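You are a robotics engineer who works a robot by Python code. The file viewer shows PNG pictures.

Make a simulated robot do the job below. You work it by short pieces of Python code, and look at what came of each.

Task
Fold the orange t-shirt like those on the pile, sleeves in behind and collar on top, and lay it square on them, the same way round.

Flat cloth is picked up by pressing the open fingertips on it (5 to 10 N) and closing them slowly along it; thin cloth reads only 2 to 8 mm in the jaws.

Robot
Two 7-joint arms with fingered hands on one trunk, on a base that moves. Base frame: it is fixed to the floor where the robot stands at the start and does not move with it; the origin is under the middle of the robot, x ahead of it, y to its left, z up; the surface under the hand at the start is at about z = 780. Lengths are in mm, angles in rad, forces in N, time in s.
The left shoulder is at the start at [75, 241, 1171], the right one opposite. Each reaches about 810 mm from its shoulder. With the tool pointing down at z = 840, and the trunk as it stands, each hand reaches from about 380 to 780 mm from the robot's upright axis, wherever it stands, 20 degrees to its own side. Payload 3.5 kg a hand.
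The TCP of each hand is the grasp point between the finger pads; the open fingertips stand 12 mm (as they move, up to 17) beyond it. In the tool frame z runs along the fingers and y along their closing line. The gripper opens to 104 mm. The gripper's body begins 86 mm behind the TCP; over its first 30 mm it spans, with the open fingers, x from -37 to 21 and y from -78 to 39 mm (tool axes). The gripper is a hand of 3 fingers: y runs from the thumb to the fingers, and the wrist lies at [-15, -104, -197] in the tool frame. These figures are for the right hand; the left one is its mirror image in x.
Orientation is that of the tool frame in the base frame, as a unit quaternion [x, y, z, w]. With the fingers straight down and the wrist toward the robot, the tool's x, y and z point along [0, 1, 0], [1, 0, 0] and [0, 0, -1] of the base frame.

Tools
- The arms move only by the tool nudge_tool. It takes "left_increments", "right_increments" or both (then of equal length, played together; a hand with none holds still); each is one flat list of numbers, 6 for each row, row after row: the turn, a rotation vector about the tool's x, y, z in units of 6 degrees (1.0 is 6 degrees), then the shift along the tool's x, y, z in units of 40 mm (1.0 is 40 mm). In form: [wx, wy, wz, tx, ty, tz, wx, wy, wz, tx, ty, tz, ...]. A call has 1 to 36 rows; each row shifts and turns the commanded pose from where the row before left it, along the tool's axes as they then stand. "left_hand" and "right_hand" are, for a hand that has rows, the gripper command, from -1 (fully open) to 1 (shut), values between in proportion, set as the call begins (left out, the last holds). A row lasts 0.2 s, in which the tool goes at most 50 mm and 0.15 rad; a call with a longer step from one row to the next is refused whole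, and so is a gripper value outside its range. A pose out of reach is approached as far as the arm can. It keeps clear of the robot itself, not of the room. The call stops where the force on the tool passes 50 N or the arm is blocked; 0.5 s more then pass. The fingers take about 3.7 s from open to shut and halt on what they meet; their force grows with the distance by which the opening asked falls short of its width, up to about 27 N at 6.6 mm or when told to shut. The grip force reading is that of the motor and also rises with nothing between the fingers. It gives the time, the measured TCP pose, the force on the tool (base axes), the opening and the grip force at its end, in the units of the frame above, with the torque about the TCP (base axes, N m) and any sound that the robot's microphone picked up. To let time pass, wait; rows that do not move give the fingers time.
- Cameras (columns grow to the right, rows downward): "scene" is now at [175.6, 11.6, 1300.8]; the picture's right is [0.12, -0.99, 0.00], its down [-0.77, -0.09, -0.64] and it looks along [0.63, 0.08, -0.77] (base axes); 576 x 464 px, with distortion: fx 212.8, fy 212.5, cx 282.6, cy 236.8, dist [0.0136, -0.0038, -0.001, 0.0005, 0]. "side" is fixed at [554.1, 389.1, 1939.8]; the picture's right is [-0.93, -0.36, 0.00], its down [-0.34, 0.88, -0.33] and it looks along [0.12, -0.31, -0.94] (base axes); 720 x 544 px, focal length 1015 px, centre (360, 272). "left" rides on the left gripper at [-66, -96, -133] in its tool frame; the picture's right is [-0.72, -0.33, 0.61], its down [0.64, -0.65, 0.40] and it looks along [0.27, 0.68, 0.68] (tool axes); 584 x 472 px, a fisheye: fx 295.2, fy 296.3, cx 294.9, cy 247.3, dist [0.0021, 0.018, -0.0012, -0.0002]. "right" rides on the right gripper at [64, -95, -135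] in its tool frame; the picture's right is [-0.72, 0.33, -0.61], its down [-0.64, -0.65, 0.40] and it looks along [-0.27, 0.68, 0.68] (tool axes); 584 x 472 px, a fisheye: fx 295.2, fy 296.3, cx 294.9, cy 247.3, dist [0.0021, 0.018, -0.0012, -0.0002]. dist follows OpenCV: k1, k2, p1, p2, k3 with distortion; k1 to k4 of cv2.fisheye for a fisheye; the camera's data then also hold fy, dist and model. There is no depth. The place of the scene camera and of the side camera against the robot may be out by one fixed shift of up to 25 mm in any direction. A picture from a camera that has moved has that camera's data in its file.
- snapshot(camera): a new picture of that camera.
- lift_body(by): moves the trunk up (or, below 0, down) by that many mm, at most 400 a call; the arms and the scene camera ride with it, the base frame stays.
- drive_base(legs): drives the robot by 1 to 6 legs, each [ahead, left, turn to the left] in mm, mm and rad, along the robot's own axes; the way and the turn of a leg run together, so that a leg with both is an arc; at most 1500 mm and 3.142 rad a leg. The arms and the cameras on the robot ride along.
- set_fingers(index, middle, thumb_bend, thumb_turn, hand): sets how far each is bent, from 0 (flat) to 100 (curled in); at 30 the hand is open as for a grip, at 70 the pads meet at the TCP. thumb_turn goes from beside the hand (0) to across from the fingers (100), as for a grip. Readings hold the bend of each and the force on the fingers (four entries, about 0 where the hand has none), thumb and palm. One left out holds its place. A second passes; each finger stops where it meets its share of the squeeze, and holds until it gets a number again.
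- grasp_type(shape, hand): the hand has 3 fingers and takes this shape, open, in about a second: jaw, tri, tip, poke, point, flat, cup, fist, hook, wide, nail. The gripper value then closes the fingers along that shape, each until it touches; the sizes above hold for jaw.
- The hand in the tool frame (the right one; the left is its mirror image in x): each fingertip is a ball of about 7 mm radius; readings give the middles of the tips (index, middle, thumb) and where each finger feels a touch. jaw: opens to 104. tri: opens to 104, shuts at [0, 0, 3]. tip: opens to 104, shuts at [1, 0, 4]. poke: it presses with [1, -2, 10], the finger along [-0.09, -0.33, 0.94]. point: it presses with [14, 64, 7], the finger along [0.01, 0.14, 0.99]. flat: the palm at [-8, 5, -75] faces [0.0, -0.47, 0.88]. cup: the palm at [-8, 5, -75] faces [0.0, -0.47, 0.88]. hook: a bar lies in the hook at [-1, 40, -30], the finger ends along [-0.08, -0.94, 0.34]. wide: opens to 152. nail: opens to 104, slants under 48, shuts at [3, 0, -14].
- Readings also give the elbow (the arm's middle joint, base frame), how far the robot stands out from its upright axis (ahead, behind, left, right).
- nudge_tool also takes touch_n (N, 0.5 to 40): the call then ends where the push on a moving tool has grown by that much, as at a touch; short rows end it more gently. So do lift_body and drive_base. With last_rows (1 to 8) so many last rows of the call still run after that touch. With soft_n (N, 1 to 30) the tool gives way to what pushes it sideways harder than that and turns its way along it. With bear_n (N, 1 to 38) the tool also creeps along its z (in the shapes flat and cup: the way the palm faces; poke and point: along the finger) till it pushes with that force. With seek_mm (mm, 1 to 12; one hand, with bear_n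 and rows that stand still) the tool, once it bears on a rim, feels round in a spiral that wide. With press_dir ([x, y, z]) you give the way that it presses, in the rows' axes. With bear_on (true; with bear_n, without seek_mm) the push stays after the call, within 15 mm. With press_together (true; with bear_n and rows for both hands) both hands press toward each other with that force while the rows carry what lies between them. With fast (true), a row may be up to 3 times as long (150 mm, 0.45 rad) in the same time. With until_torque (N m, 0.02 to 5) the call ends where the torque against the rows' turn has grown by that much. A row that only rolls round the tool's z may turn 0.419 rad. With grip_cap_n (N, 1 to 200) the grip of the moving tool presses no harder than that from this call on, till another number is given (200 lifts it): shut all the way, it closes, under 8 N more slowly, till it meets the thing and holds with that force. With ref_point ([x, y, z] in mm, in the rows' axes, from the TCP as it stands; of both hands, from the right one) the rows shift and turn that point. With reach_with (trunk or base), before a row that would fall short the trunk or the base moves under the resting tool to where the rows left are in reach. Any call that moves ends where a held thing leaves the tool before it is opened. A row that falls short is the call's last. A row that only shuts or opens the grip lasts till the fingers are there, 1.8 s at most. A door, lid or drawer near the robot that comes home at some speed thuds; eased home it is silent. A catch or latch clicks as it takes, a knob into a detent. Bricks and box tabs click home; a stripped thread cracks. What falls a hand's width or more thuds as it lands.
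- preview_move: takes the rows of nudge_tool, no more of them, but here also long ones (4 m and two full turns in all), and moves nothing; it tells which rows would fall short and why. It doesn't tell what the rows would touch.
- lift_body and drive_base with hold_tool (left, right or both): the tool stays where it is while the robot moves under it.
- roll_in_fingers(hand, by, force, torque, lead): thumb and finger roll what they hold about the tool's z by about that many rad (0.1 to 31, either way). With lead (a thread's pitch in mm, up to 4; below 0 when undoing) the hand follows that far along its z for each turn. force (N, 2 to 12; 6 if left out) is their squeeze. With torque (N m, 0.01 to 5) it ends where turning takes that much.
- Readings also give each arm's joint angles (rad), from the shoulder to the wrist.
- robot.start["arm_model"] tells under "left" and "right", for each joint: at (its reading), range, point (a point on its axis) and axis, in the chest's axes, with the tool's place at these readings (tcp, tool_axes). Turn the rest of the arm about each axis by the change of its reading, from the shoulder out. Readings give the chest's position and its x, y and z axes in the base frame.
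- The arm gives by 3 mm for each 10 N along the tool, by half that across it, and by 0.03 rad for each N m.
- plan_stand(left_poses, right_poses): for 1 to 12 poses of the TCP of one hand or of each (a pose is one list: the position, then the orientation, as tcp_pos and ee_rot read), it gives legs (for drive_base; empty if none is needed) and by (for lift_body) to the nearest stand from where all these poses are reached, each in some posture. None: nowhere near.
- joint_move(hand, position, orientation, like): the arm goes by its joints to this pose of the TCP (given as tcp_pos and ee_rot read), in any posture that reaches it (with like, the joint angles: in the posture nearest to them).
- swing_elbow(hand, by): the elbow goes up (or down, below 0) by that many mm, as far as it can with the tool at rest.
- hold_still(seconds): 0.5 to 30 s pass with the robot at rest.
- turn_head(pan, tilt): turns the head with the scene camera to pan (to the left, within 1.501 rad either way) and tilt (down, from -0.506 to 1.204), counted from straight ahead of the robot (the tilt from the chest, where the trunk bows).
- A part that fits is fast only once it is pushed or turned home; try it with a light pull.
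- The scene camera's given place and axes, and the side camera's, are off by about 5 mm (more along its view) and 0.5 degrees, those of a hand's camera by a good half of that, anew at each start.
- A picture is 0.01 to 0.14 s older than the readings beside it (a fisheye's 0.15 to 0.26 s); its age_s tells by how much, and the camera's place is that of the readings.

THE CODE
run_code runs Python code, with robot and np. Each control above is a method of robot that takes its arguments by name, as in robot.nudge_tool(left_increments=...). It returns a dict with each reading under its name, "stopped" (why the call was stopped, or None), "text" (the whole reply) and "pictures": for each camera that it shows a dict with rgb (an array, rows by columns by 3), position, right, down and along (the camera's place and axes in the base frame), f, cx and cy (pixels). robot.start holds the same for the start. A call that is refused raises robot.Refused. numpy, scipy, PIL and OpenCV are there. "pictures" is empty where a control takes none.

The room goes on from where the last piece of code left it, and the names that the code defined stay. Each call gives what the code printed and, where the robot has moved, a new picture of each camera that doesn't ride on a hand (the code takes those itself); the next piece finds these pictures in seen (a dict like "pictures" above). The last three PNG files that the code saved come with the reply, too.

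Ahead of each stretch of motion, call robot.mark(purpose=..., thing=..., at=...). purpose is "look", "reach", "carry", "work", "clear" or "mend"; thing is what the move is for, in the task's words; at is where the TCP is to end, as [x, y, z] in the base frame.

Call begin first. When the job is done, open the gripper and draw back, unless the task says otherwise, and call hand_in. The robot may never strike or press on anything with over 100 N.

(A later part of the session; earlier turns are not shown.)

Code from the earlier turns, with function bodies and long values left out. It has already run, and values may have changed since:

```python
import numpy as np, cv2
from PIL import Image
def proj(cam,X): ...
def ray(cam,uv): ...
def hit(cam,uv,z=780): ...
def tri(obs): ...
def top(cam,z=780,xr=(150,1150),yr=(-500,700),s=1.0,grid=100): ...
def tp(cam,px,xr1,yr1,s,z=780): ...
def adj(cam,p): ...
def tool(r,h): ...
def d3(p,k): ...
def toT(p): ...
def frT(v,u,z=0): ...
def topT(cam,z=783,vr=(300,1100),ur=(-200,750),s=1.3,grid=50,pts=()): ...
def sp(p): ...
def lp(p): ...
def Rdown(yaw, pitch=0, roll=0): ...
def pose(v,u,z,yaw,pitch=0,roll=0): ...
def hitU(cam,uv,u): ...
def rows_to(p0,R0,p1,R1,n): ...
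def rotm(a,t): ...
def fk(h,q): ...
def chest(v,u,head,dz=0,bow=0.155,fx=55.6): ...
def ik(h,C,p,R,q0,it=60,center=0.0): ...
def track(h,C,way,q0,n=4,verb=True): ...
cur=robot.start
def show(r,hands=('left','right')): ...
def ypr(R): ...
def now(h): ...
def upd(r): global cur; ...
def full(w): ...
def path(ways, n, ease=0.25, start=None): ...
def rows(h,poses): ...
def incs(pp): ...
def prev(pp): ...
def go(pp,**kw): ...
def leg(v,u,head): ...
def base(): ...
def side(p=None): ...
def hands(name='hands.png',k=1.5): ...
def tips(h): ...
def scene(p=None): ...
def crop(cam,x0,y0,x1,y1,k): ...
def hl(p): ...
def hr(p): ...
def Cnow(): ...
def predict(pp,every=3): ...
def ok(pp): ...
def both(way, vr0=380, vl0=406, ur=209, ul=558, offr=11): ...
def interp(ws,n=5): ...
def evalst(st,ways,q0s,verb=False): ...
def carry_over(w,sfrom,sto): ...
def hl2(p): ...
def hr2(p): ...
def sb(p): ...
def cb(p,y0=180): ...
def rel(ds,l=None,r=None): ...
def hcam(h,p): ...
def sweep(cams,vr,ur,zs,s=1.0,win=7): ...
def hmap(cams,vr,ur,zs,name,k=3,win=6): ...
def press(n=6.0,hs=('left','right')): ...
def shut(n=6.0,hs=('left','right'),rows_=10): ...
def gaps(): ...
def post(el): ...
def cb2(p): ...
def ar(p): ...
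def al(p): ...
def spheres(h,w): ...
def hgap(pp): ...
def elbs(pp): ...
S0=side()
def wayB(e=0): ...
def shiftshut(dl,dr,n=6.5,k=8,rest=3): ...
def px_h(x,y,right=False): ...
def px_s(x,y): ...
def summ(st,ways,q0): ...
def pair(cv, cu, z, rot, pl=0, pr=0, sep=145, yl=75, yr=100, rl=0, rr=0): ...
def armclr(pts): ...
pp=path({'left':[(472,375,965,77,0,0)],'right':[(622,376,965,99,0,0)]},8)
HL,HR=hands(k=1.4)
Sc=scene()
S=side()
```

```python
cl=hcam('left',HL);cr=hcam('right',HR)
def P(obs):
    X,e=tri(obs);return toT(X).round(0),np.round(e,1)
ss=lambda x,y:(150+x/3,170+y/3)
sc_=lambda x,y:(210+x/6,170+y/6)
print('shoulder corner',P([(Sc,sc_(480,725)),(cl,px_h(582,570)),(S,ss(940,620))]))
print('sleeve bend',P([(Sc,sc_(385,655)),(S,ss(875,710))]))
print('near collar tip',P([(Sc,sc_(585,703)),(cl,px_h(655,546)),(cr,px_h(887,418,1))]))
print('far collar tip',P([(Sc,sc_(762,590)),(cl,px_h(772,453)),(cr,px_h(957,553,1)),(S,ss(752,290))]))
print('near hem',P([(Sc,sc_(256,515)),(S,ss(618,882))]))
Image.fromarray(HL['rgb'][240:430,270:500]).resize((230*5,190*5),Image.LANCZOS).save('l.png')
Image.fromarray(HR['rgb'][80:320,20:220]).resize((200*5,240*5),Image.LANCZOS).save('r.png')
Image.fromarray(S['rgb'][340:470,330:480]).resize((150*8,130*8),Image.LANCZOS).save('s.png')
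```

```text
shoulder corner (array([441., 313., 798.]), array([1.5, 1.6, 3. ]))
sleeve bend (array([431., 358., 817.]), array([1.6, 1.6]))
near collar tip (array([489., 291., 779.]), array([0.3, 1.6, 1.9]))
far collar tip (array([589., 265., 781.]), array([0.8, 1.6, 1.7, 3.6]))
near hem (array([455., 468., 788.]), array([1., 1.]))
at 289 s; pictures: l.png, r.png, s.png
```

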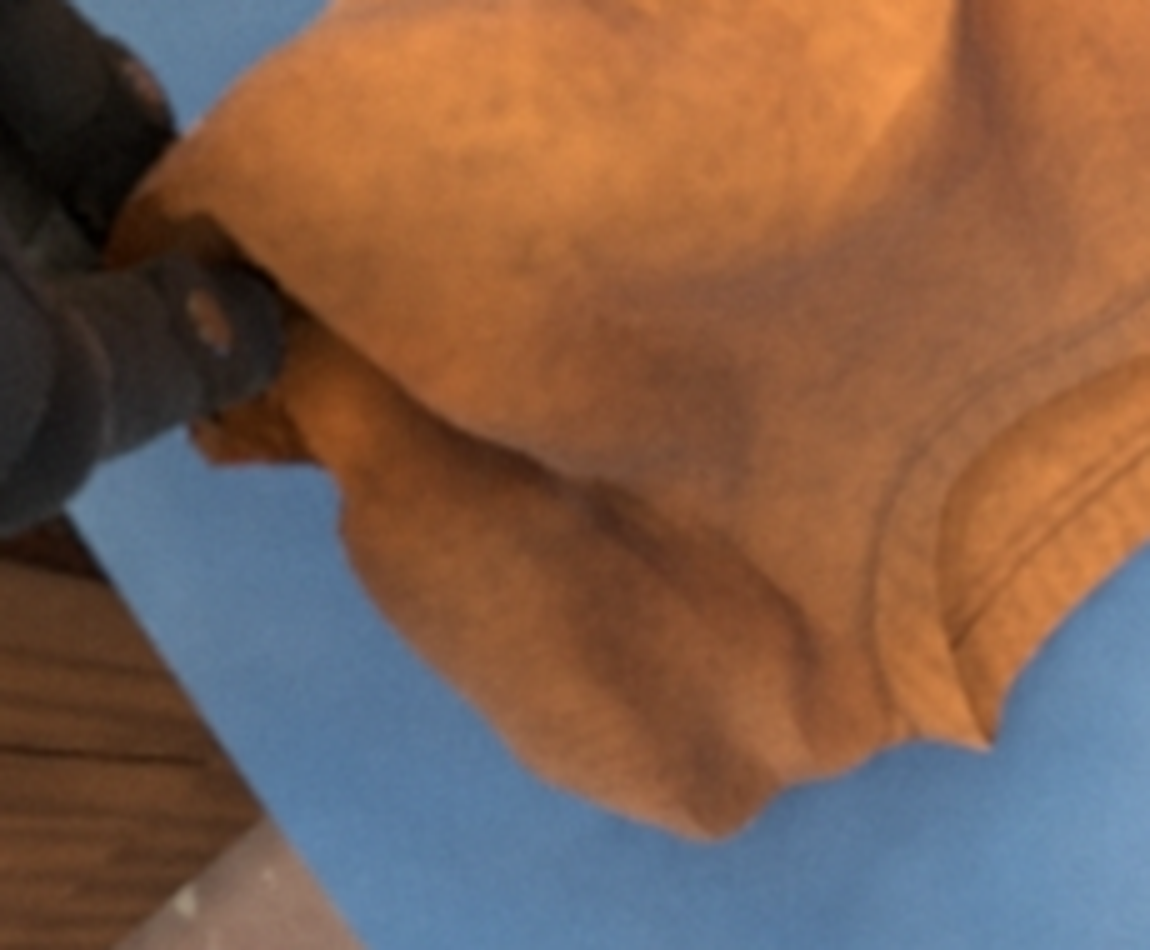

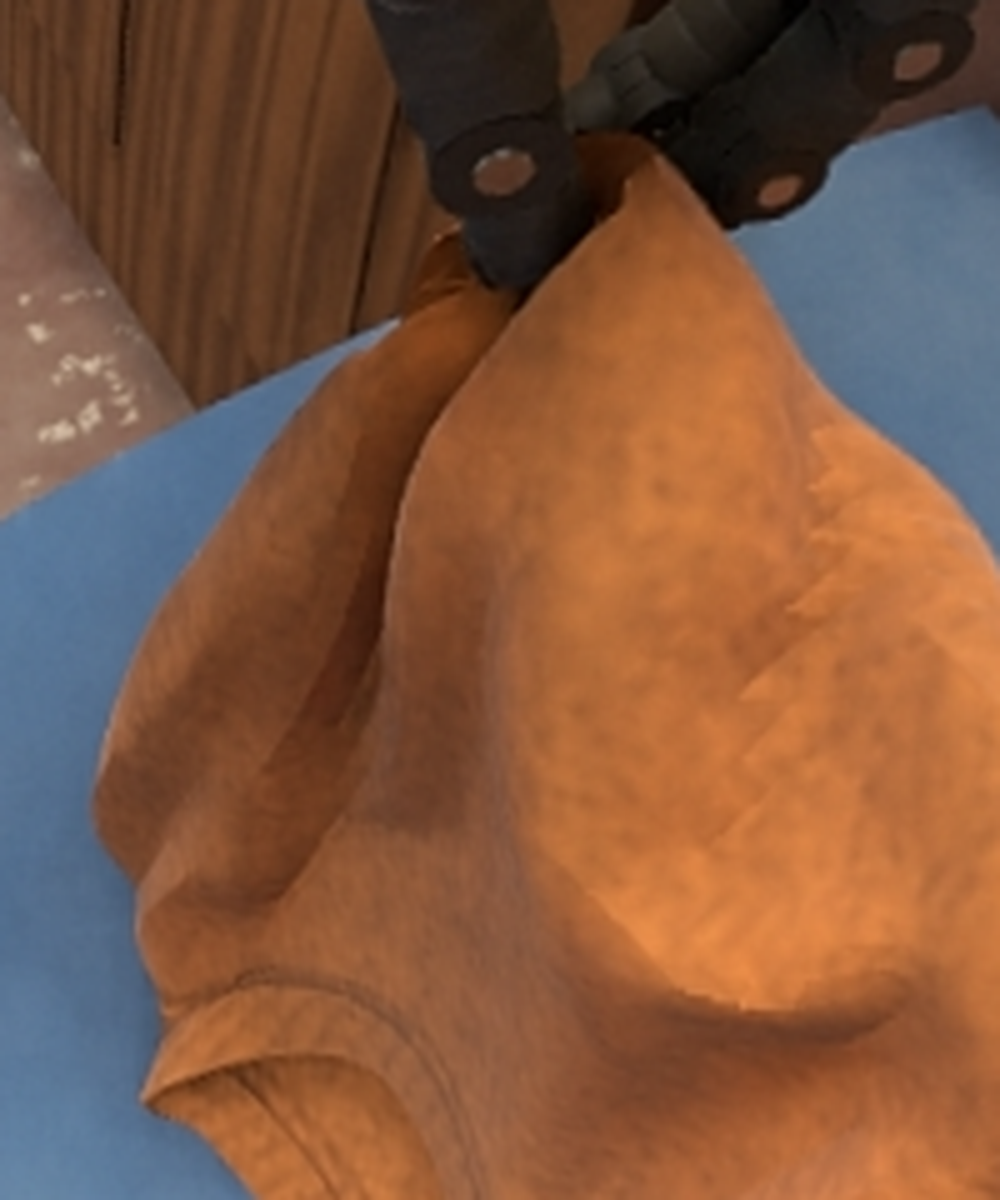

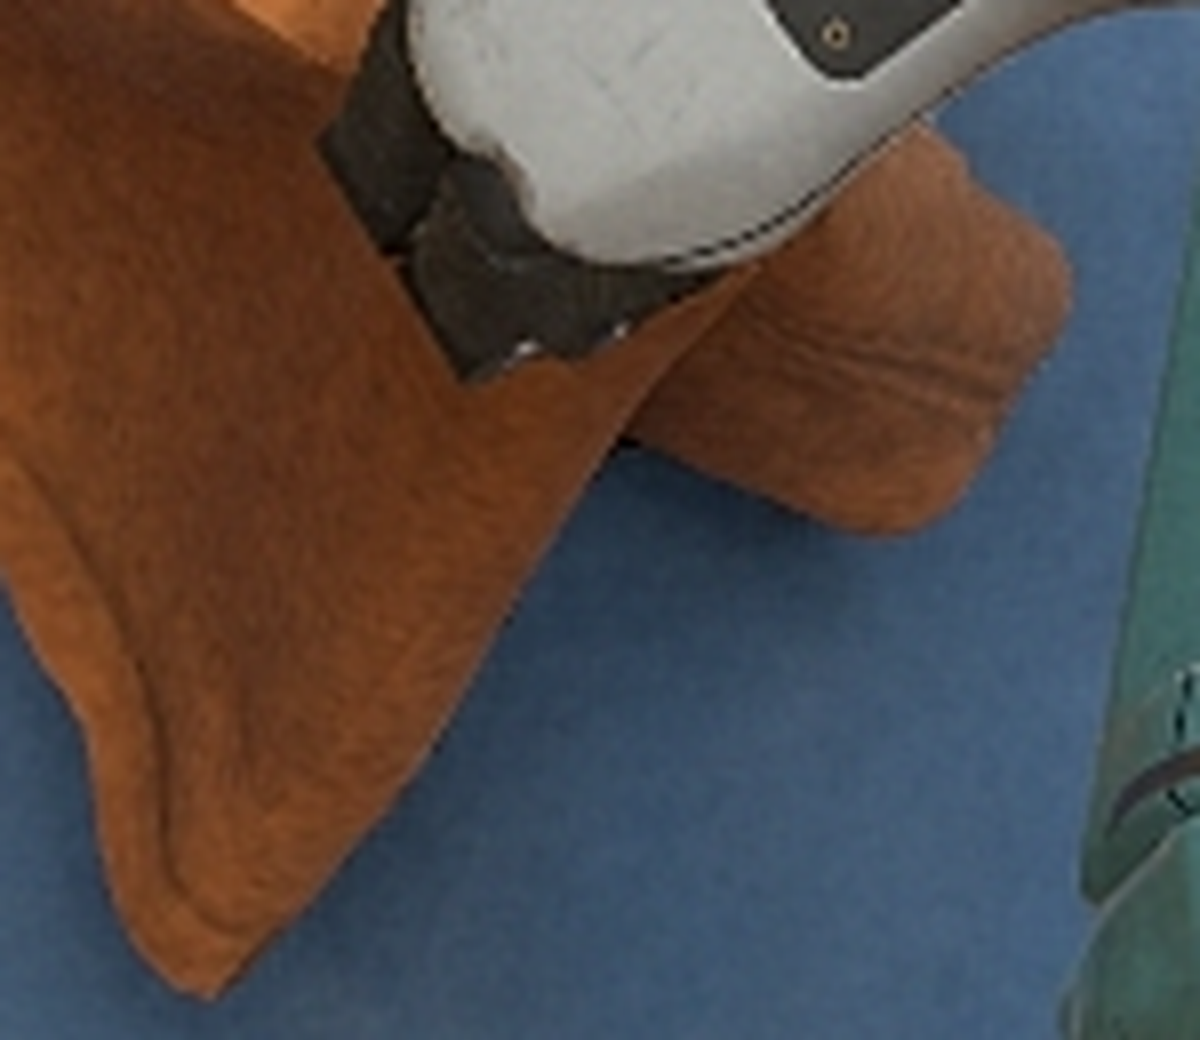

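```python
pp=path({'left':[(472,375,1075,77,0,0)],'right':[(622,376,1075,99,0,0)]},9)
prev(pp);elbs(pp)
r=go(pp);gaps()
HL,HR=hands(k=1.4)
Sc=scene();Image.fromarray(Sc['rgb'][130:310,200:410]).resize((210*6,180*6),Image.LANCZOS).save('scene.png')
S=side();Image.fromarray(S['rgb'][150:500,200:560]).resize((360*3,350*3),Image.LANCZOS).save('side.png')
```

```text
left_increments max step 15.0 mm 0.1 deg
right_increments max step 14.9 mm 0.0 deg
every row is in reach
left ik err 0 max elbow u 491 post 737 min z 1218 end [ 247.  485. 1273.] [ 2.07  0.23 -1.61  1.79  1.4  -1.94  2.19]
right ik err 0 max elbow u 21 post 155 min z 1117 end [ 590.   21. 1173.] [ 1.69  0.27 -1.12  1.15  1.52 -1.34 -0.28]
t 291.7 stopped None
  left [ 472.   375.5 1074.8] ypr [77.1 -0.1  0.1] F [-0.4, -0.1, -0.9] w 5.8 gf 27.3 elb [ 237.  472. 1311.] q [ 2.23  0.21 -1.78  1.79  1.53 -1.78  2.21]
  right [ 622.7  377.  1074.7] ypr [99.   0.1  0.1] F [-0.6, 0.4, -0.2] w 0.0 gf 27.1 elb [ 590.   21. 1174.] q [ 1.7   0.27 -1.13  1.14  1.54 -1.33 -0.28]
  left [[-5.6, 18.9, 1.7], [9.0, 7.1, 4.2], [-3.8, 1.0, 1.3]] gaps [4.  0.5]
  right [[5.4, -0.5, 3.2], [-12.1, 0.5, 3.8], [-0.6, -13.8, 2.9]] gaps [0.6 4.4]
at 293 s; pictures: scene, side, hands.png, scene.png, side.png
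```

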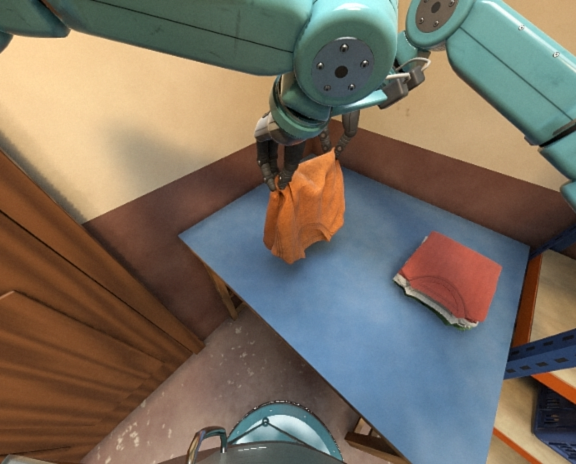

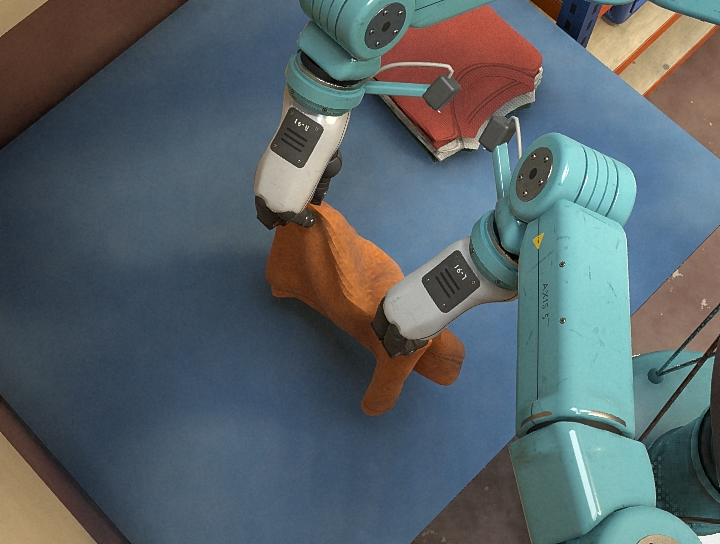

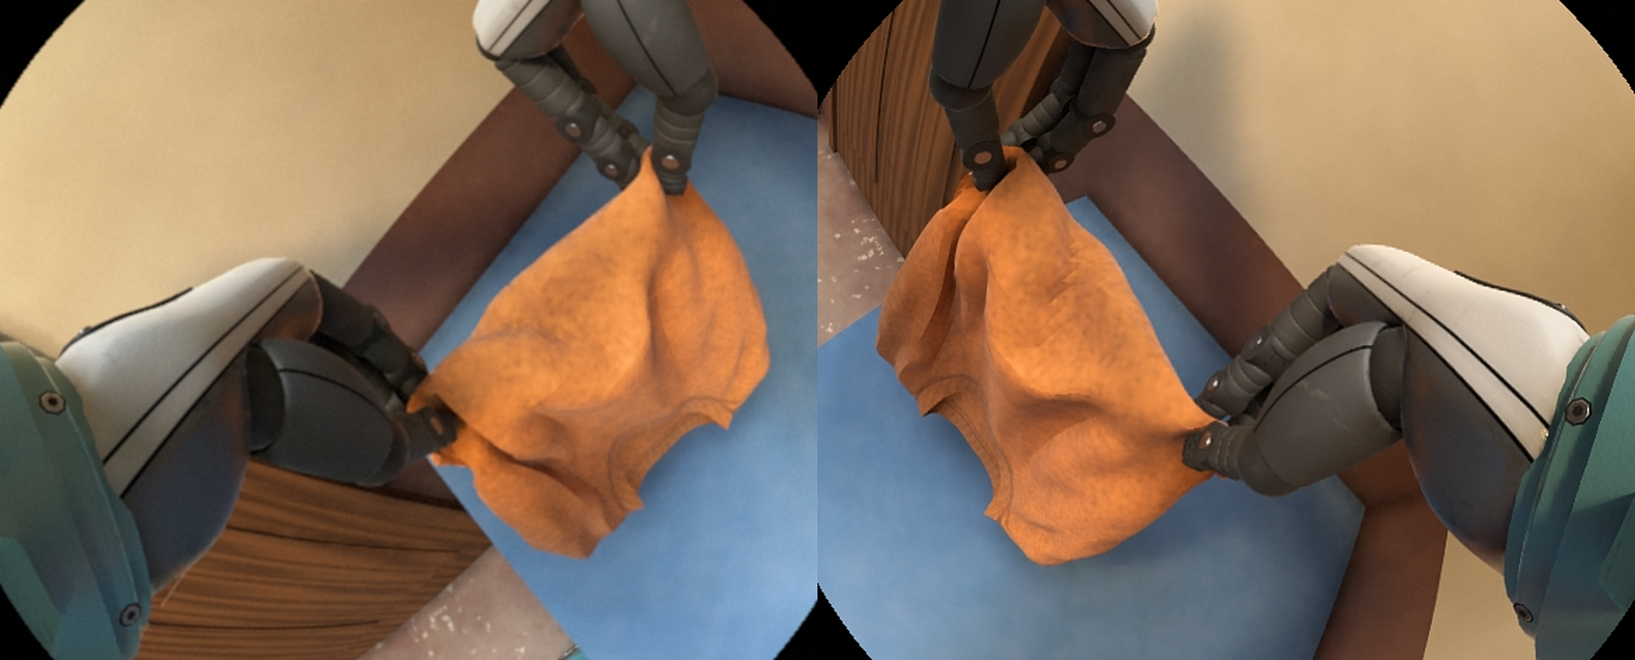

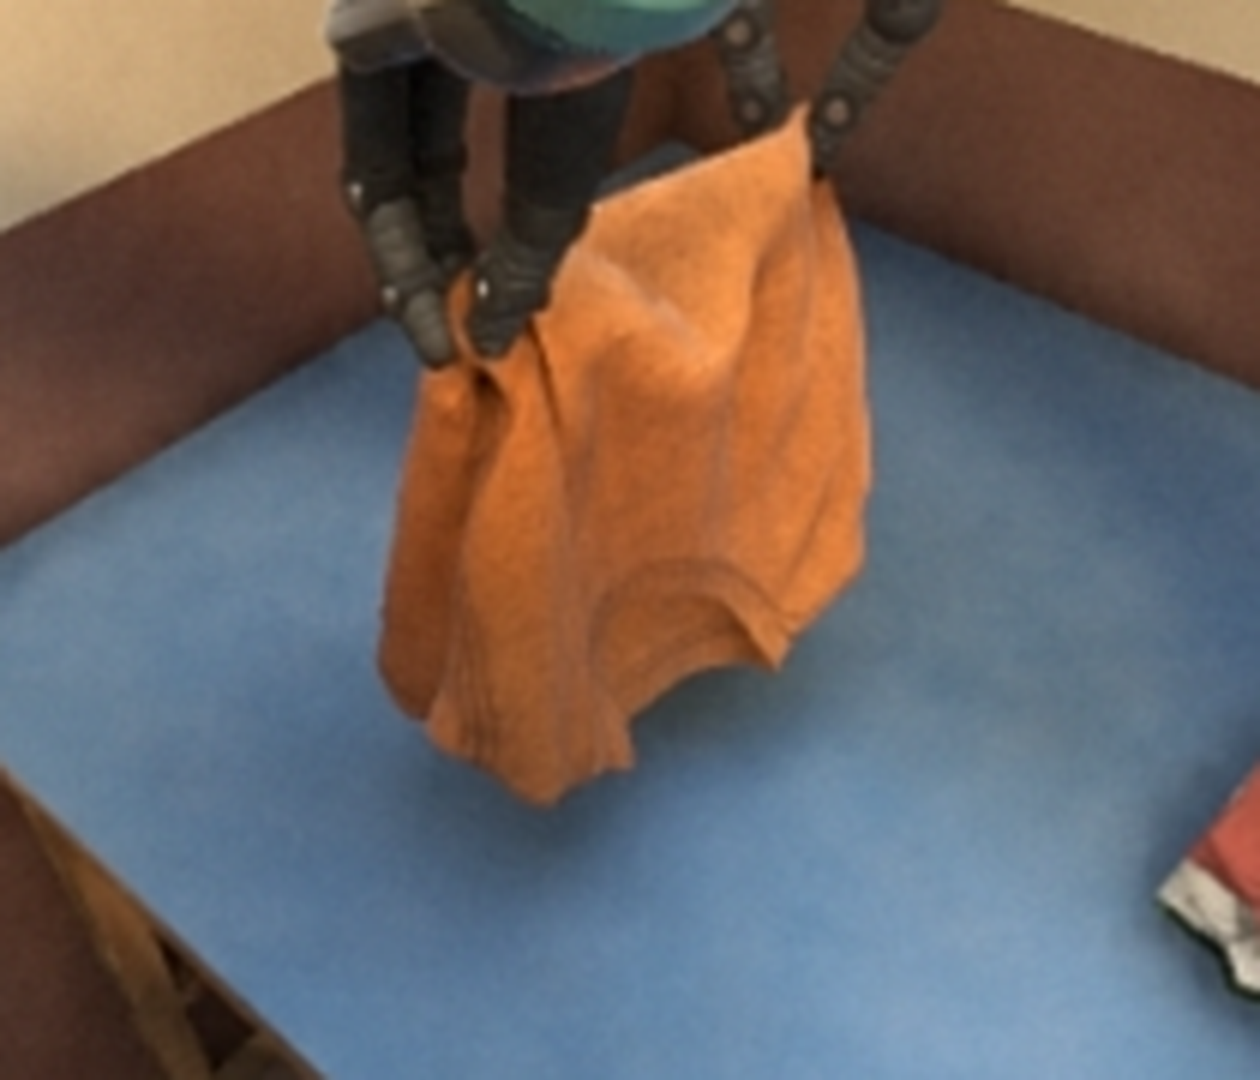

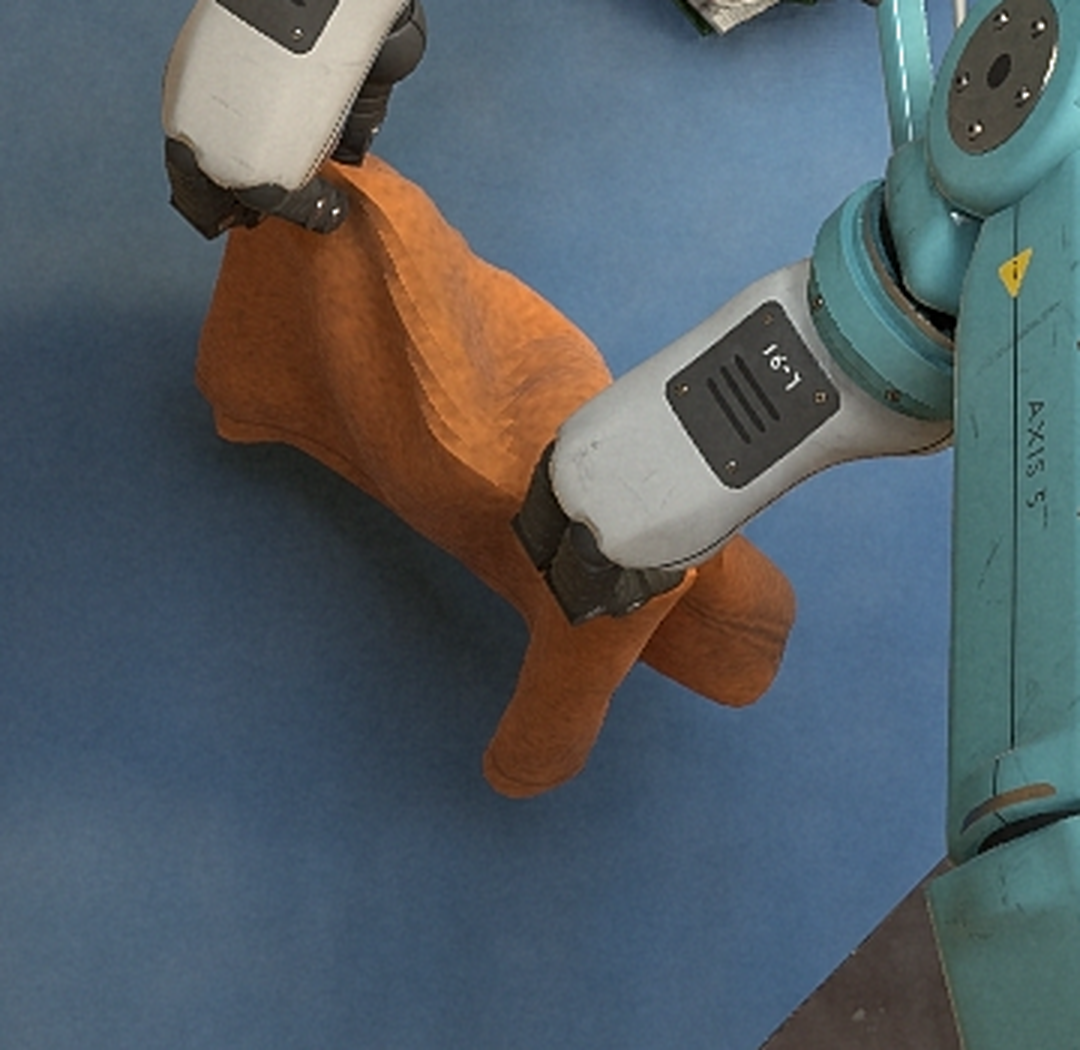

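```python
cl=hcam('left',HL);cr=hcam('right',HR)
ss=lambda x,y:(200+x/3,150+y/3)
sc_=lambda x,y:(200+x/6,130+y/6)
print('near shoulder corner',P([(Sc,sc_(545,803)),(cl,px_h(587,557)),(cr,px_h(878,345,1))]))
print('near sleeve bend',P([(Sc,sc_(428,735)),(S,ss(745,705))]))
print('near collar tip',P([(Sc,sc_(630,768)),(cl,px_h(642,508)),(cr,px_h(921,415,1))]))
print('far collar tip',P([(Sc,sc_(778,670)),(cl,px_h(726,430)),(cr,px_h(986,516,1))]))
print('far shoulder',P([(Sc,sc_(862,568)),(cl,px_h(768,368)),(cr,px_h(1035,563,1))]))
print('near hem cone',P([(Sc,sc_(380,660)),(S,ss(500,790))]))
print('near hem flap',P([(Sc,sc_(415,718)),(S,ss(580,770))]))
for z in (880,890): print([toT(hit(S,ss(*p),z)).round(0).tolist() for p in [(196,380),(222,437),(300,445),(400,515),(530,625),(485,765),(520,797),(580,770),(640,660)]])
```

```text
near shoulder corner (array([450., 319., 909.]), array([1.6, 2.2, 1.1]))
near sleeve bend (array([431., 361., 931.]), array([0.8, 0.8]))
near collar tip (array([501., 318., 876.]), array([0.5, 0.5, 0.2]))
far collar tip (array([589., 305., 867.]), array([1.2, 0.8, 1.3]))
far shoulder (array([637., 301., 897.]), array([0.8, 0.7, 0.7]))
near hem cone (array([474., 432., 875.]), array([0.8, 0.8]))
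near hem flap (array([463., 405., 867.]), array([2.1, 2.1]))
[[659.0, 406.0, 880.0], [637.0, 414.0, 880.0], [615.0, 396.0, 880.0], [570.0, 388.0, 880.0], [509.0, 384.0, 880.0], [484.0, 430.0, 880.0], [467.0, 430.0, 880.0], [459.0, 408.0, 880.0], [472.0, 365.0, 880.0]]
[[656.0, 408.0, 890.0], [634.0, 416.0, 890.0], [612.0, 398.0, 890.0], [568.0, 390.0, 890.0], [507.0, 386.0, 890.0], [482.0, 432.0, 890.0], [466.0, 431.0, 890.0], [458.0, 410.0, 890.0], [471.0, 367.0, 890.0]]
at 293 s; pictures: none, as the robot has not moved
```

```python
b0=np.array(base());G=(180,235,-12)
lg=leg(*G);print(np.round(lg,2))
def along(b0,lg,t):
    th=lg[2]*t;A=np.array([[np.sin(th),-(1-np.cos(th))],[1-np.cos(th),np.sin(th)]])/lg[2];d=A@np.array(lg[:2]);a=np.radians(b0[2]);c,s=np.cos(a),np.sin(a)
    return (b0[0]+c*d[0]-s*d[1],b0[1]+s*d[0]+c*d[1],b0[2]+np.degrees(th))
pr=[toT(p) for p in ik('right',Cnow(),*tool(cur,'right'),cur['right_joint angles'])[3]]
pl=[toT(p) for p in ik('left',Cnow(),*tool(cur,'left'),cur['left_joint angles'])[3]]
for t in np.linspace(0.001,1,9):
    st=along(b0,lg,t);co=lambda p:carry_over(list(p)+[0],tuple(b0),st)[:3]
    E,W_=co(pr[3]),co(pr[5]);clr=min(np.hypot(max(651-x[0],0),max(x[1]+135,0)) for x in [E+(W_-E)*k for k in np.linspace(0,1,10)])
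    print(np.round(st),'r elb',E.round(0),'clr %.0f'%clr,'l elb',co(pl[3]).round(0),'L',co(now('left')[:3]).round(0),'R',co(now('right')[:3]).round(0))
print({k:v for k,v in cur.items() if 'stand' in k or 'out' in k})
```

```text
[101.71 176.08  -0.81]
[117.  48.  35.] r elb [ 590.   21. 1175.] clr 168 l elb [ 237.  472. 1311.] L [ 472.  375. 1075.] R [ 623.  377. 1075.]
[116.  73.  29.] r elb [ 5.840e+02 -1.000e+00  1.175e+03] clr 149 l elb [ 279.  483. 1311.] L [ 503.  363. 1075.] R [ 653.  349. 1075.]
[118.  98.  23.] r elb [ 576.  -23. 1175.] clr 134 l elb [ 321.  490. 1311.] L [ 532.  348. 1075.] R [ 680.  318. 1075.]
[122. 123.  17.] r elb [ 566.  -44. 1175.] clr 125 l elb [ 364.  492. 1311.] L [ 560.  329. 1075.] R [ 704.  285. 1075.]
[129. 148.  11.] r elb [ 553.  -64. 1175.] clr 121 l elb [ 407.  490. 1311.] L [ 585.  308. 1075.] R [ 724.  250. 1075.]
[138. 172.   6.] r elb [ 539.  -82. 1175.] clr 118 l elb [ 450.  484. 1311.] L [ 608.  285. 1075.] R [ 741.  212. 1075.]
[150. 194.  -0.] r elb [ 523.  -99. 1175.] clr 112 l elb [ 492.  473. 1311.] L [ 629.  259. 1075.] R [ 753.  173. 1075.]
[164. 215.  -6.] r elb [ 505. -114. 1175.] clr 101 l elb [ 532.  458. 1311.] L [ 647.  231. 1075.] R [ 762.  134. 1075.]
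[180. 235. -12.] r elb [ 486. -128. 1175.] clr 87 l elb [ 571.  439. 1311.] L [ 662.  202. 1075.] R [ 767.   93. 1075.]
{'stands out': [640.0, 240.0, 330.0, 370.0], "left joints allow a turn about the tool's z of": [4.363, -1.571], "right joints allow a turn about the tool's z of": [1.222, -0.524], 'right hand out of reach, approached as far as the arm can': "row 1 (row 1: the arm would meet the robot's body; short by 8.0 mm and 0.017 rad)"}
at 293 s; pictures: none, as the robot has not moved
```

```python
robot.mark(purpose='carry',thing='orange t-shirt',at=[float(x) for x in frT(823,-35,860)])
r=upd(robot.drive_base(legs=[lg]));show(r);gaps();print(base())
Image.fromarray(topT(S0,z=834,vr=(580,900),ur=(-90,190),s=3.5,grid=20)).save('pile.png')
```

```text
t 295.7 stopped None
  left [ 658.1  199.1 1074.5] ypr [30.3 -0.1  0.1] F [-0.1, 0.2, -0.1] w 3.1 gf 27.0 elb [ 567.  437. 1310.] q [ 2.23  0.21 -1.78  1.79  1.52 -1.78  2.21]
  right [ 761.7   90.4 1074.6] ypr [52.2  0.1  0.1] F [0.5, 1.5, 0.1] w 0.0 gf 27.2 elb [ 481. -131. 1174.] q [ 1.7   0.27 -1.13  1.14  1.54 -1.33 -0.28]
  left [[-5.2, 25.0, 4.0], [11.0, -5.1, -1.8], [-4.4, 10.3, -2.1]] gaps [1.9 7.8]
  right [[5.4, -0.5, 3.2], [-12.1, 0.5, 3.8], [-0.6, -13.8, 2.9]] gaps [0.6 4.4]
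[177.8 237.6 -11.7]
at 296 s; pictures: scene, side, pile.png
```

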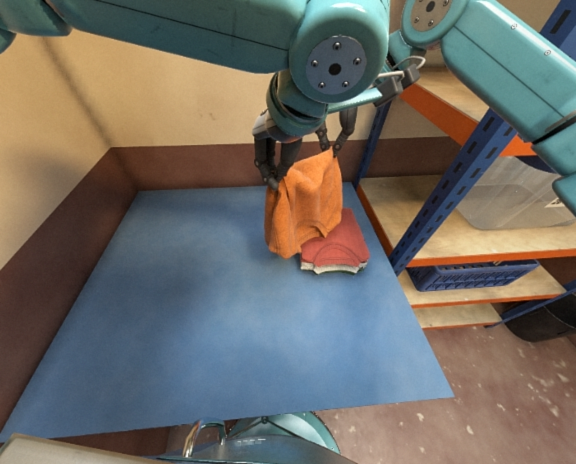

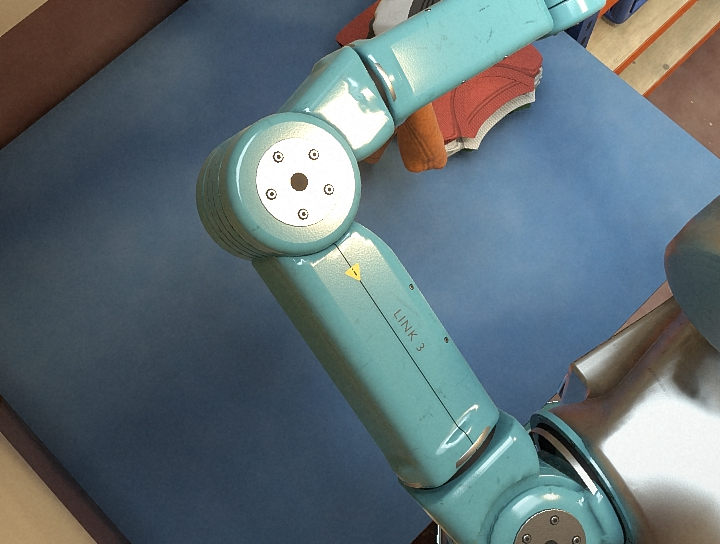

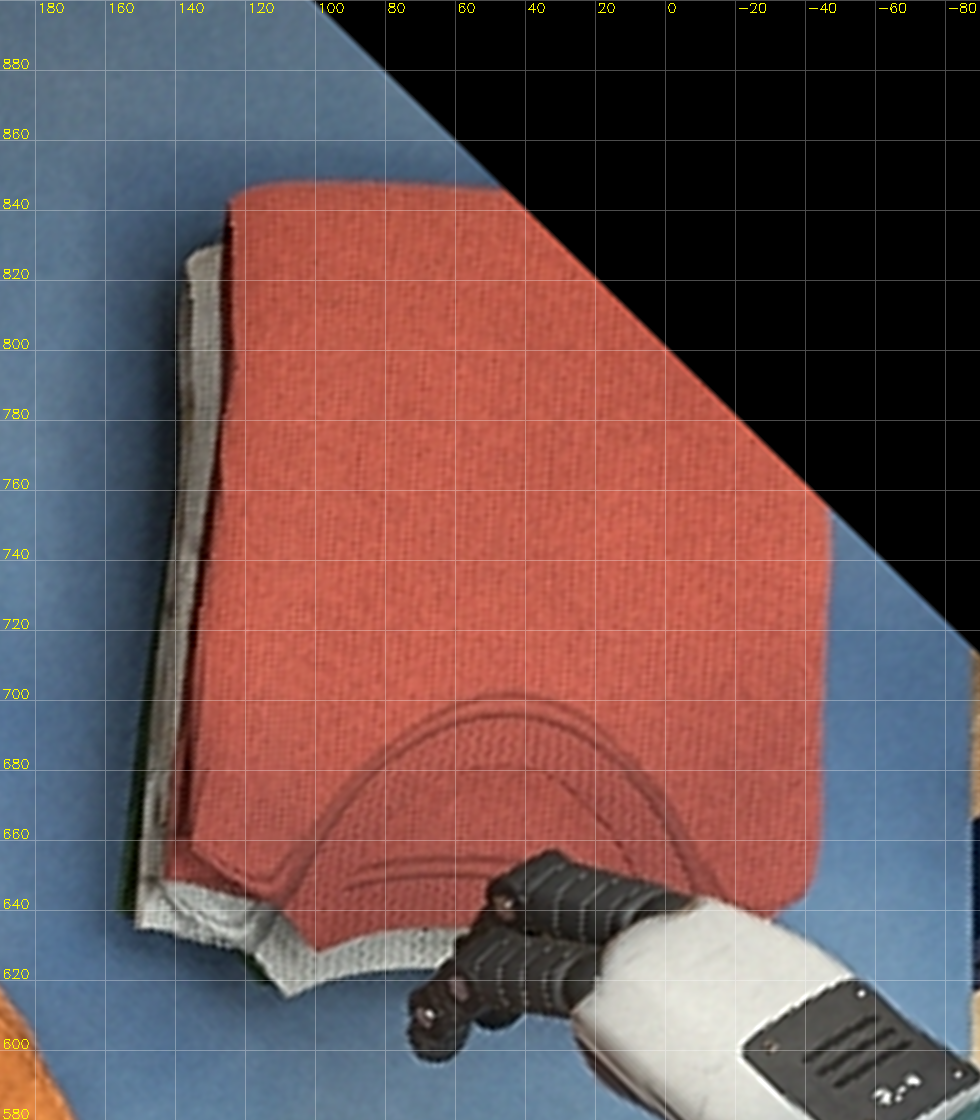

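```python
HL,HR=hands(k=1.4)
Sc=scene();Image.fromarray(Sc['rgb'][130:310,200:410]).resize((210*6,180*6),Image.LANCZOS).save('scene.png')
Image.fromarray(HR['rgb'][60:200,60:240]).resize((180*6,140*6),Image.LANCZOS).save('r.png')
print(r['text'])
```

```text
clock: 295.7
left_tcp_pos: [681.0, -94.9, 1074.5]
left_ee_rot: [0.672, 0.74, 0.0, -0.001]
left_wrist_force: [-0.1, 0.2, -0.1]
left_moment: [-0.03, -0.01, -0.01]
left_width: 3.1
left_finger_force: 27.0
left_shape: jaw
left_bend: [57.0, 75.0, 71.0, 100.0]
left_finger forces: [0.0, 0.0, 0.0, 0.0, 0.0, 0.0]
left_fingertips: [[-5.2, 25.0, 4.0], [11.0, -5.1, -1.8], [-4.4, 10.3, -2.1]]
left_joint angles: [2.229, 0.209, -1.78, 1.787, 1.525, -1.782, 2.208]
left_elbow: [698.0, 159.0, 1310.0]
right_tcp_pos: [729.5, -236.9, 1074.6]
right_ee_rot: [0.519, 0.855, 0.001, 0.0]
right_wrist_force: [0.5, 1.5, 0.1]
right_moment: [-0.18, 0.01, -0.06]
right_width: 0.0
right_finger_force: 27.2
right_shape: jaw
right_bend: [71.0, 71.0, 66.0, 100.0]
right_finger forces: [0.0, 0.0, 0.0, 0.0, 0.1, 0.1]
right_fingertips: [[5.4, -0.5, 3.2], [-12.1, 0.5, 3.8], [-0.6, -13.8, 2.9]]
right_joint angles: [1.698, 0.272, -1.131, 1.145, 1.538, -1.328, -0.281]
right_elbow: [382.0, -320.0, 1174.0]
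trunk travel left (down, up): [-268.0, 486.0]
robot x, y, heading: [261.0, 141.3, -0.637]
stands out: [640.0, 240.0, 330.0, 370.0]
chest position: [303.9, 107.7, 1173.6]
chest axes: [[0.7933, -0.5888, -0.155], [0.596, 0.803, -0.0001], [0.1245, -0.0923, 0.9879]]
head pan, tilt: [0.124, 0.881]
at 298 s; pictures: hands.png, scene.png, r.png
```

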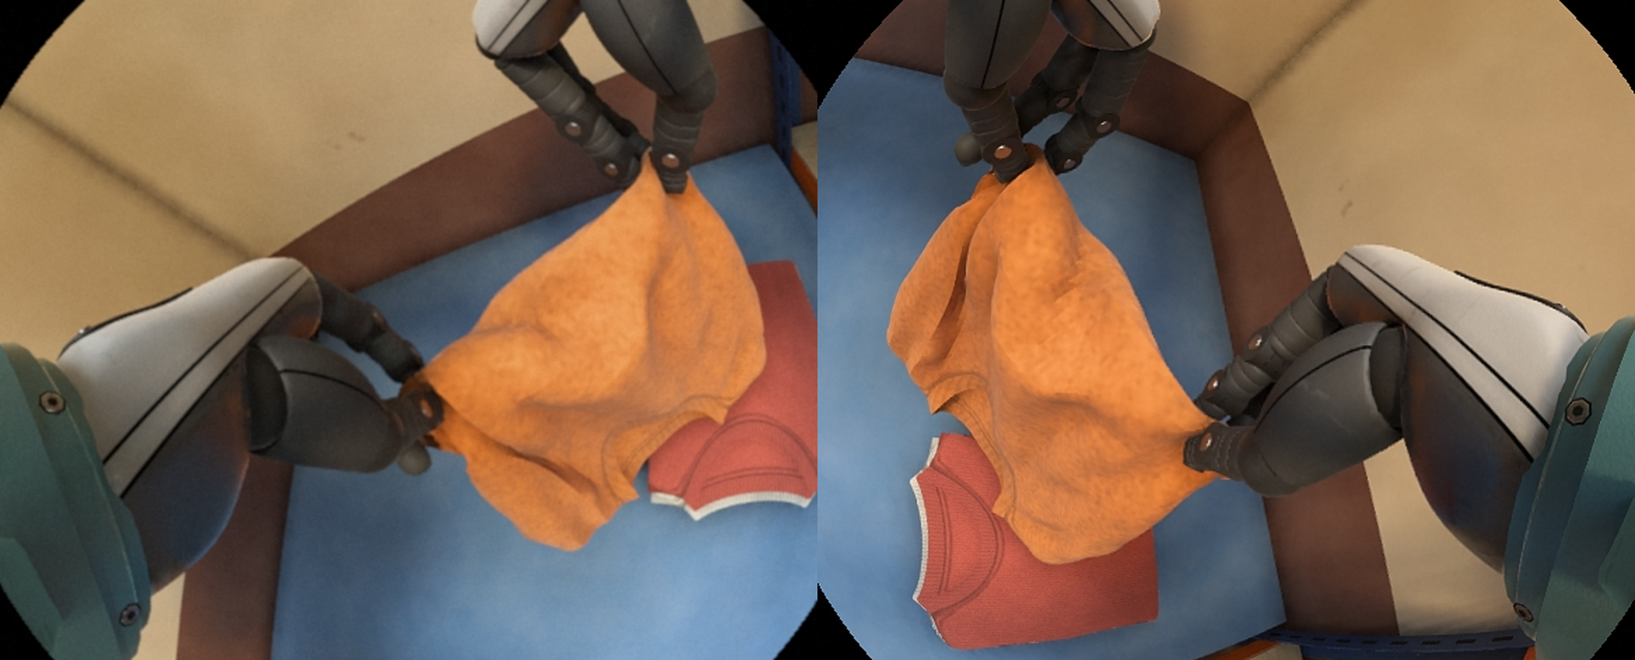

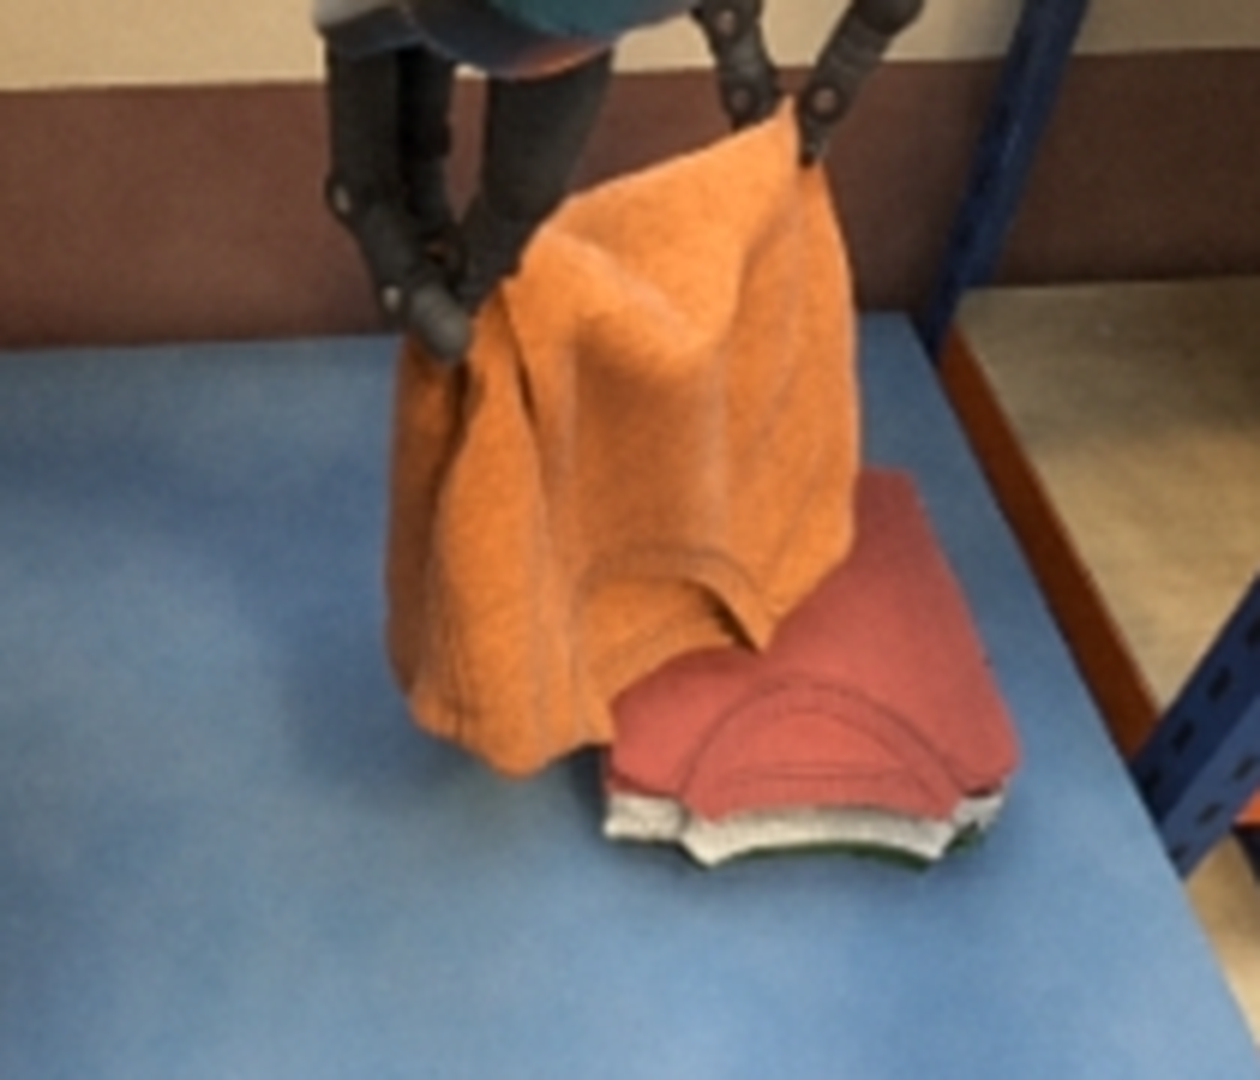

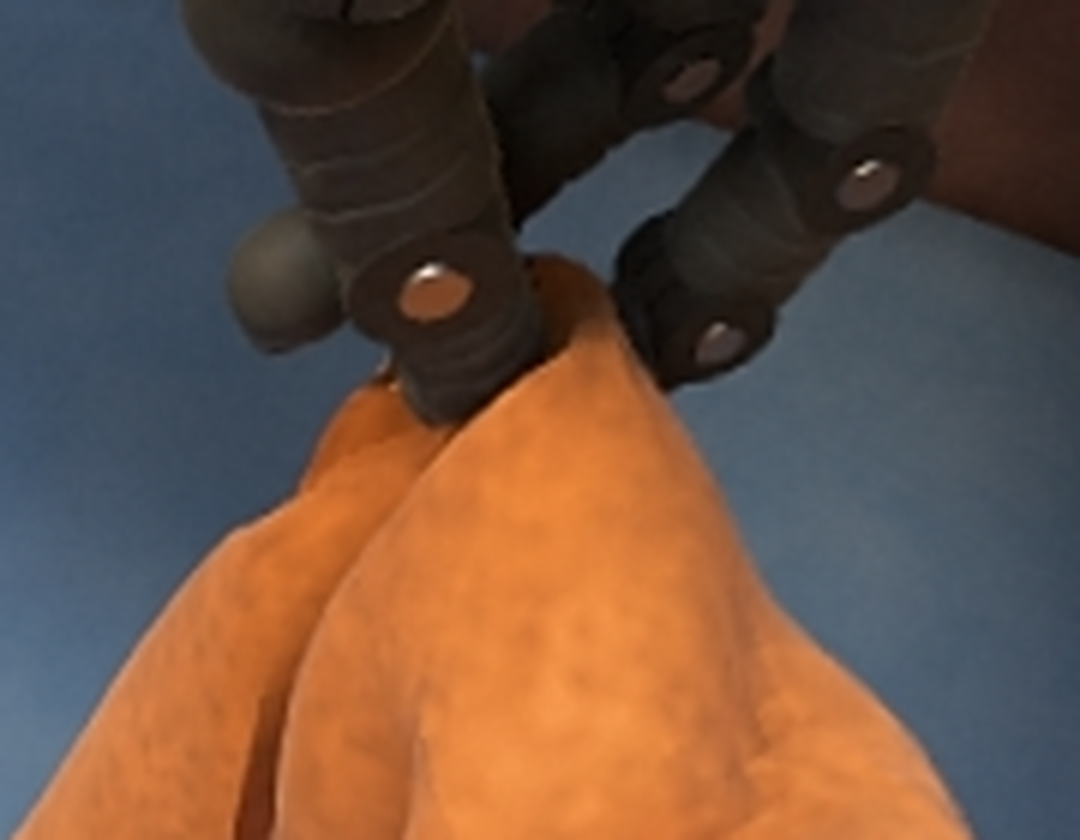

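```python
cl=hcam('left',HL);cr=hcam('right',HR)
sc_=lambda x,y:(200+x/6,130+y/6)
print('red left tip',P([(Sc,sc_(703,820)),(cl,px_h(690,507)),(cr,px_h(917,477,1))]))
print('red right tip',P([(Sc,sc_(950,815)),(cr,px_h(920,596,1))]))
print('white left tip',P([(Sc,sc_(710,865)),(cl,px_h(696,520)),(cr,px_h(911,478,1))]))
print('red far right',P([(Sc,sc_(908,472)),(cl,px_h(792,262)),(cr,px_h(1157,618,1))]))
print('red near right',P([(Sc,sc_(1018,765)),(cr,px_h(948,647,1))]))
print('collar low',P([(Sc,sc_(805,675)),(cl,px_h(757,413)),(cr,px_h(1003,543,1))]))
OFF={'left':np.array([-5,17.5,0.]),'right':np.array([-2,-7,0.])}
def pin(h): p,R=tool(cur,h);return toT(p+R@OFF[h])
def byP(h,v,u,z,yaw,pitch=0,roll=0):
    R=Rdown(yaw,pitch,roll);return np.r_[toT(frT(v,u,z)-R@OFF[h]),yaw,pitch,roll]
def pairP(cv,cu,z,ang,pl=0,pr=0,yl=-13,yr=9,sep=146,dz=0,rl=0,rr=0):
    a=np.radians(ang);l=np.array([-np.sin(a),np.cos(a)]);c=np.array([cv,cu])
    return byP('left',*(c+l*(sep/2-3)),z+dz,ang+yl,pl,rl),byP('right',*(c-l*(sep/2+3)),z,ang+yr,pr,rr)
print(pin('left').round(1),pin('right').round(1))
def mk(seq): return {'left':[s[0] for s in seq],'right':[s[1] for s in seq]}
for yl,yr in [(-13,9),(-10,12),(-15,7),(-15,9)]:
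    print(yl,yr,hgap(mk([pairP(600,50,1050,-2.6,yl=yl,yr=yr)])).round(1))
seq=[pairP(660,100,1078,16,yl=-9,yr=13),pairP(605,51,1072,-2.6)]
pp=path(mk(seq),14);prev(pp);elbs(pp);print(hgap(pp))
```

```text
red left tip (array([634., 101., 833.]), array([3.6, 1.1, 4.7]))
red right tip (array([627.,   2., 838.]), array([0.1, 0.1]))
white left tip (array([625.,  99., 812.]), array([1.7, 1.5, 0.3]))
red far right (array([836., -45., 836.]), array([3.1, 2.1, 2.1]))
red near right (array([645., -36., 844.]), array([3.5, 3.5]))
collar low (array([702.,  41., 842.]), array([5.3, 6.6, 1.4]))
[ 675.8  203.6 1074.5] [ 758.9   83.7 1074.6]
-13 9 17.7
-10 12 14.7
-15 7 19.9
-15 9 22.4
left_increments max step 8.9 mm 4.1 deg
right_increments max step 16.6 mm 4.1 deg
every row is in reach
left ik err 0 max elbow u 446 post 578 min z 1307 end [ 570.  441. 1307.] [ 2.21  0.23 -1.67  2.02  1.36 -1.48  1.75]
right ik err 0 max elbow u -137 post 173 min z 1169 end [ 364. -270. 1172.] [ 1.68  0.88 -1.15  2.17  1.24 -1.52  0.92]
10.479646724038417
at 298 s; pictures: scene, side
```

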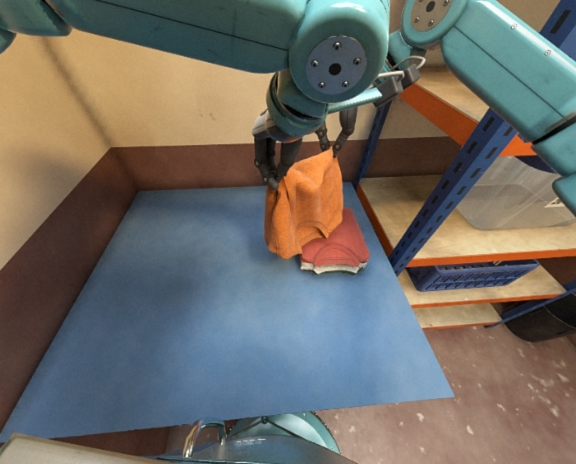

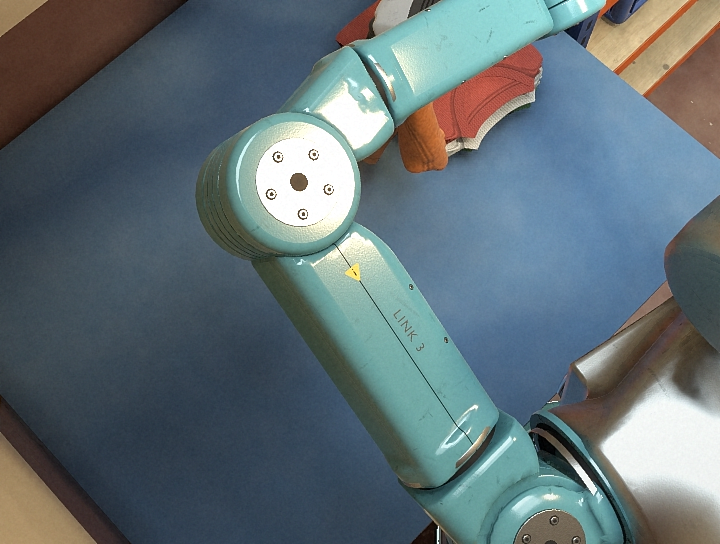

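```python
seq=[pairP(660,100,1078,16,yl=-7,yr=12),pairP(600,51,1070,-2.6,yl=-10,yr=7)]
pp=path(mk(seq),16);prev(pp);print(hgap(pp))
r=go(pp);gaps()
HL,HR=hands(k=1.4)
Sc=scene();Image.fromarray(Sc['rgb'][130:330,230:450]).resize((220*6,200*6),Image.LANCZOS).save('scene.png')
```

```text
left_increments max step 8.4 mm 3.3 deg
right_increments max step 15.0 mm 3.8 deg
every row is in reach
7.512119151596899
t 301.3 stopped None
  left [ 587.4  129.  1070.3] ypr [-12.6  -0.1   0.1] F [0.2, 0.2, -0.3] w 2.7 gf 27.4 elb [ 568.  432. 1307.] q [ 2.2   0.2  -1.66  2.01  1.37 -1.52  1.81]
  right [ 603.2  -22.3 1069.7] ypr [ 4.4 -0.1  0.2] F [0.7, 0.3, 0.1] w 0.0 gf 27.4 elb [ 363. -270. 1170.] q [ 1.66  0.88 -1.14  2.19  1.22 -1.55  0.96]
  left [[-6.1, 24.9, 4.1], [11.0, -5.1, -1.8], [-4.3, 11.3, -1.7]] gaps [0.9 8.4]
  right [[5.4, -0.5, 3.2], [-12.1, 0.5, 3.8], [-1.9, -13.4, 2.8]] gaps [0.8 3.3]
at 302 s; pictures: scene, side, hands.png, scene.png
```

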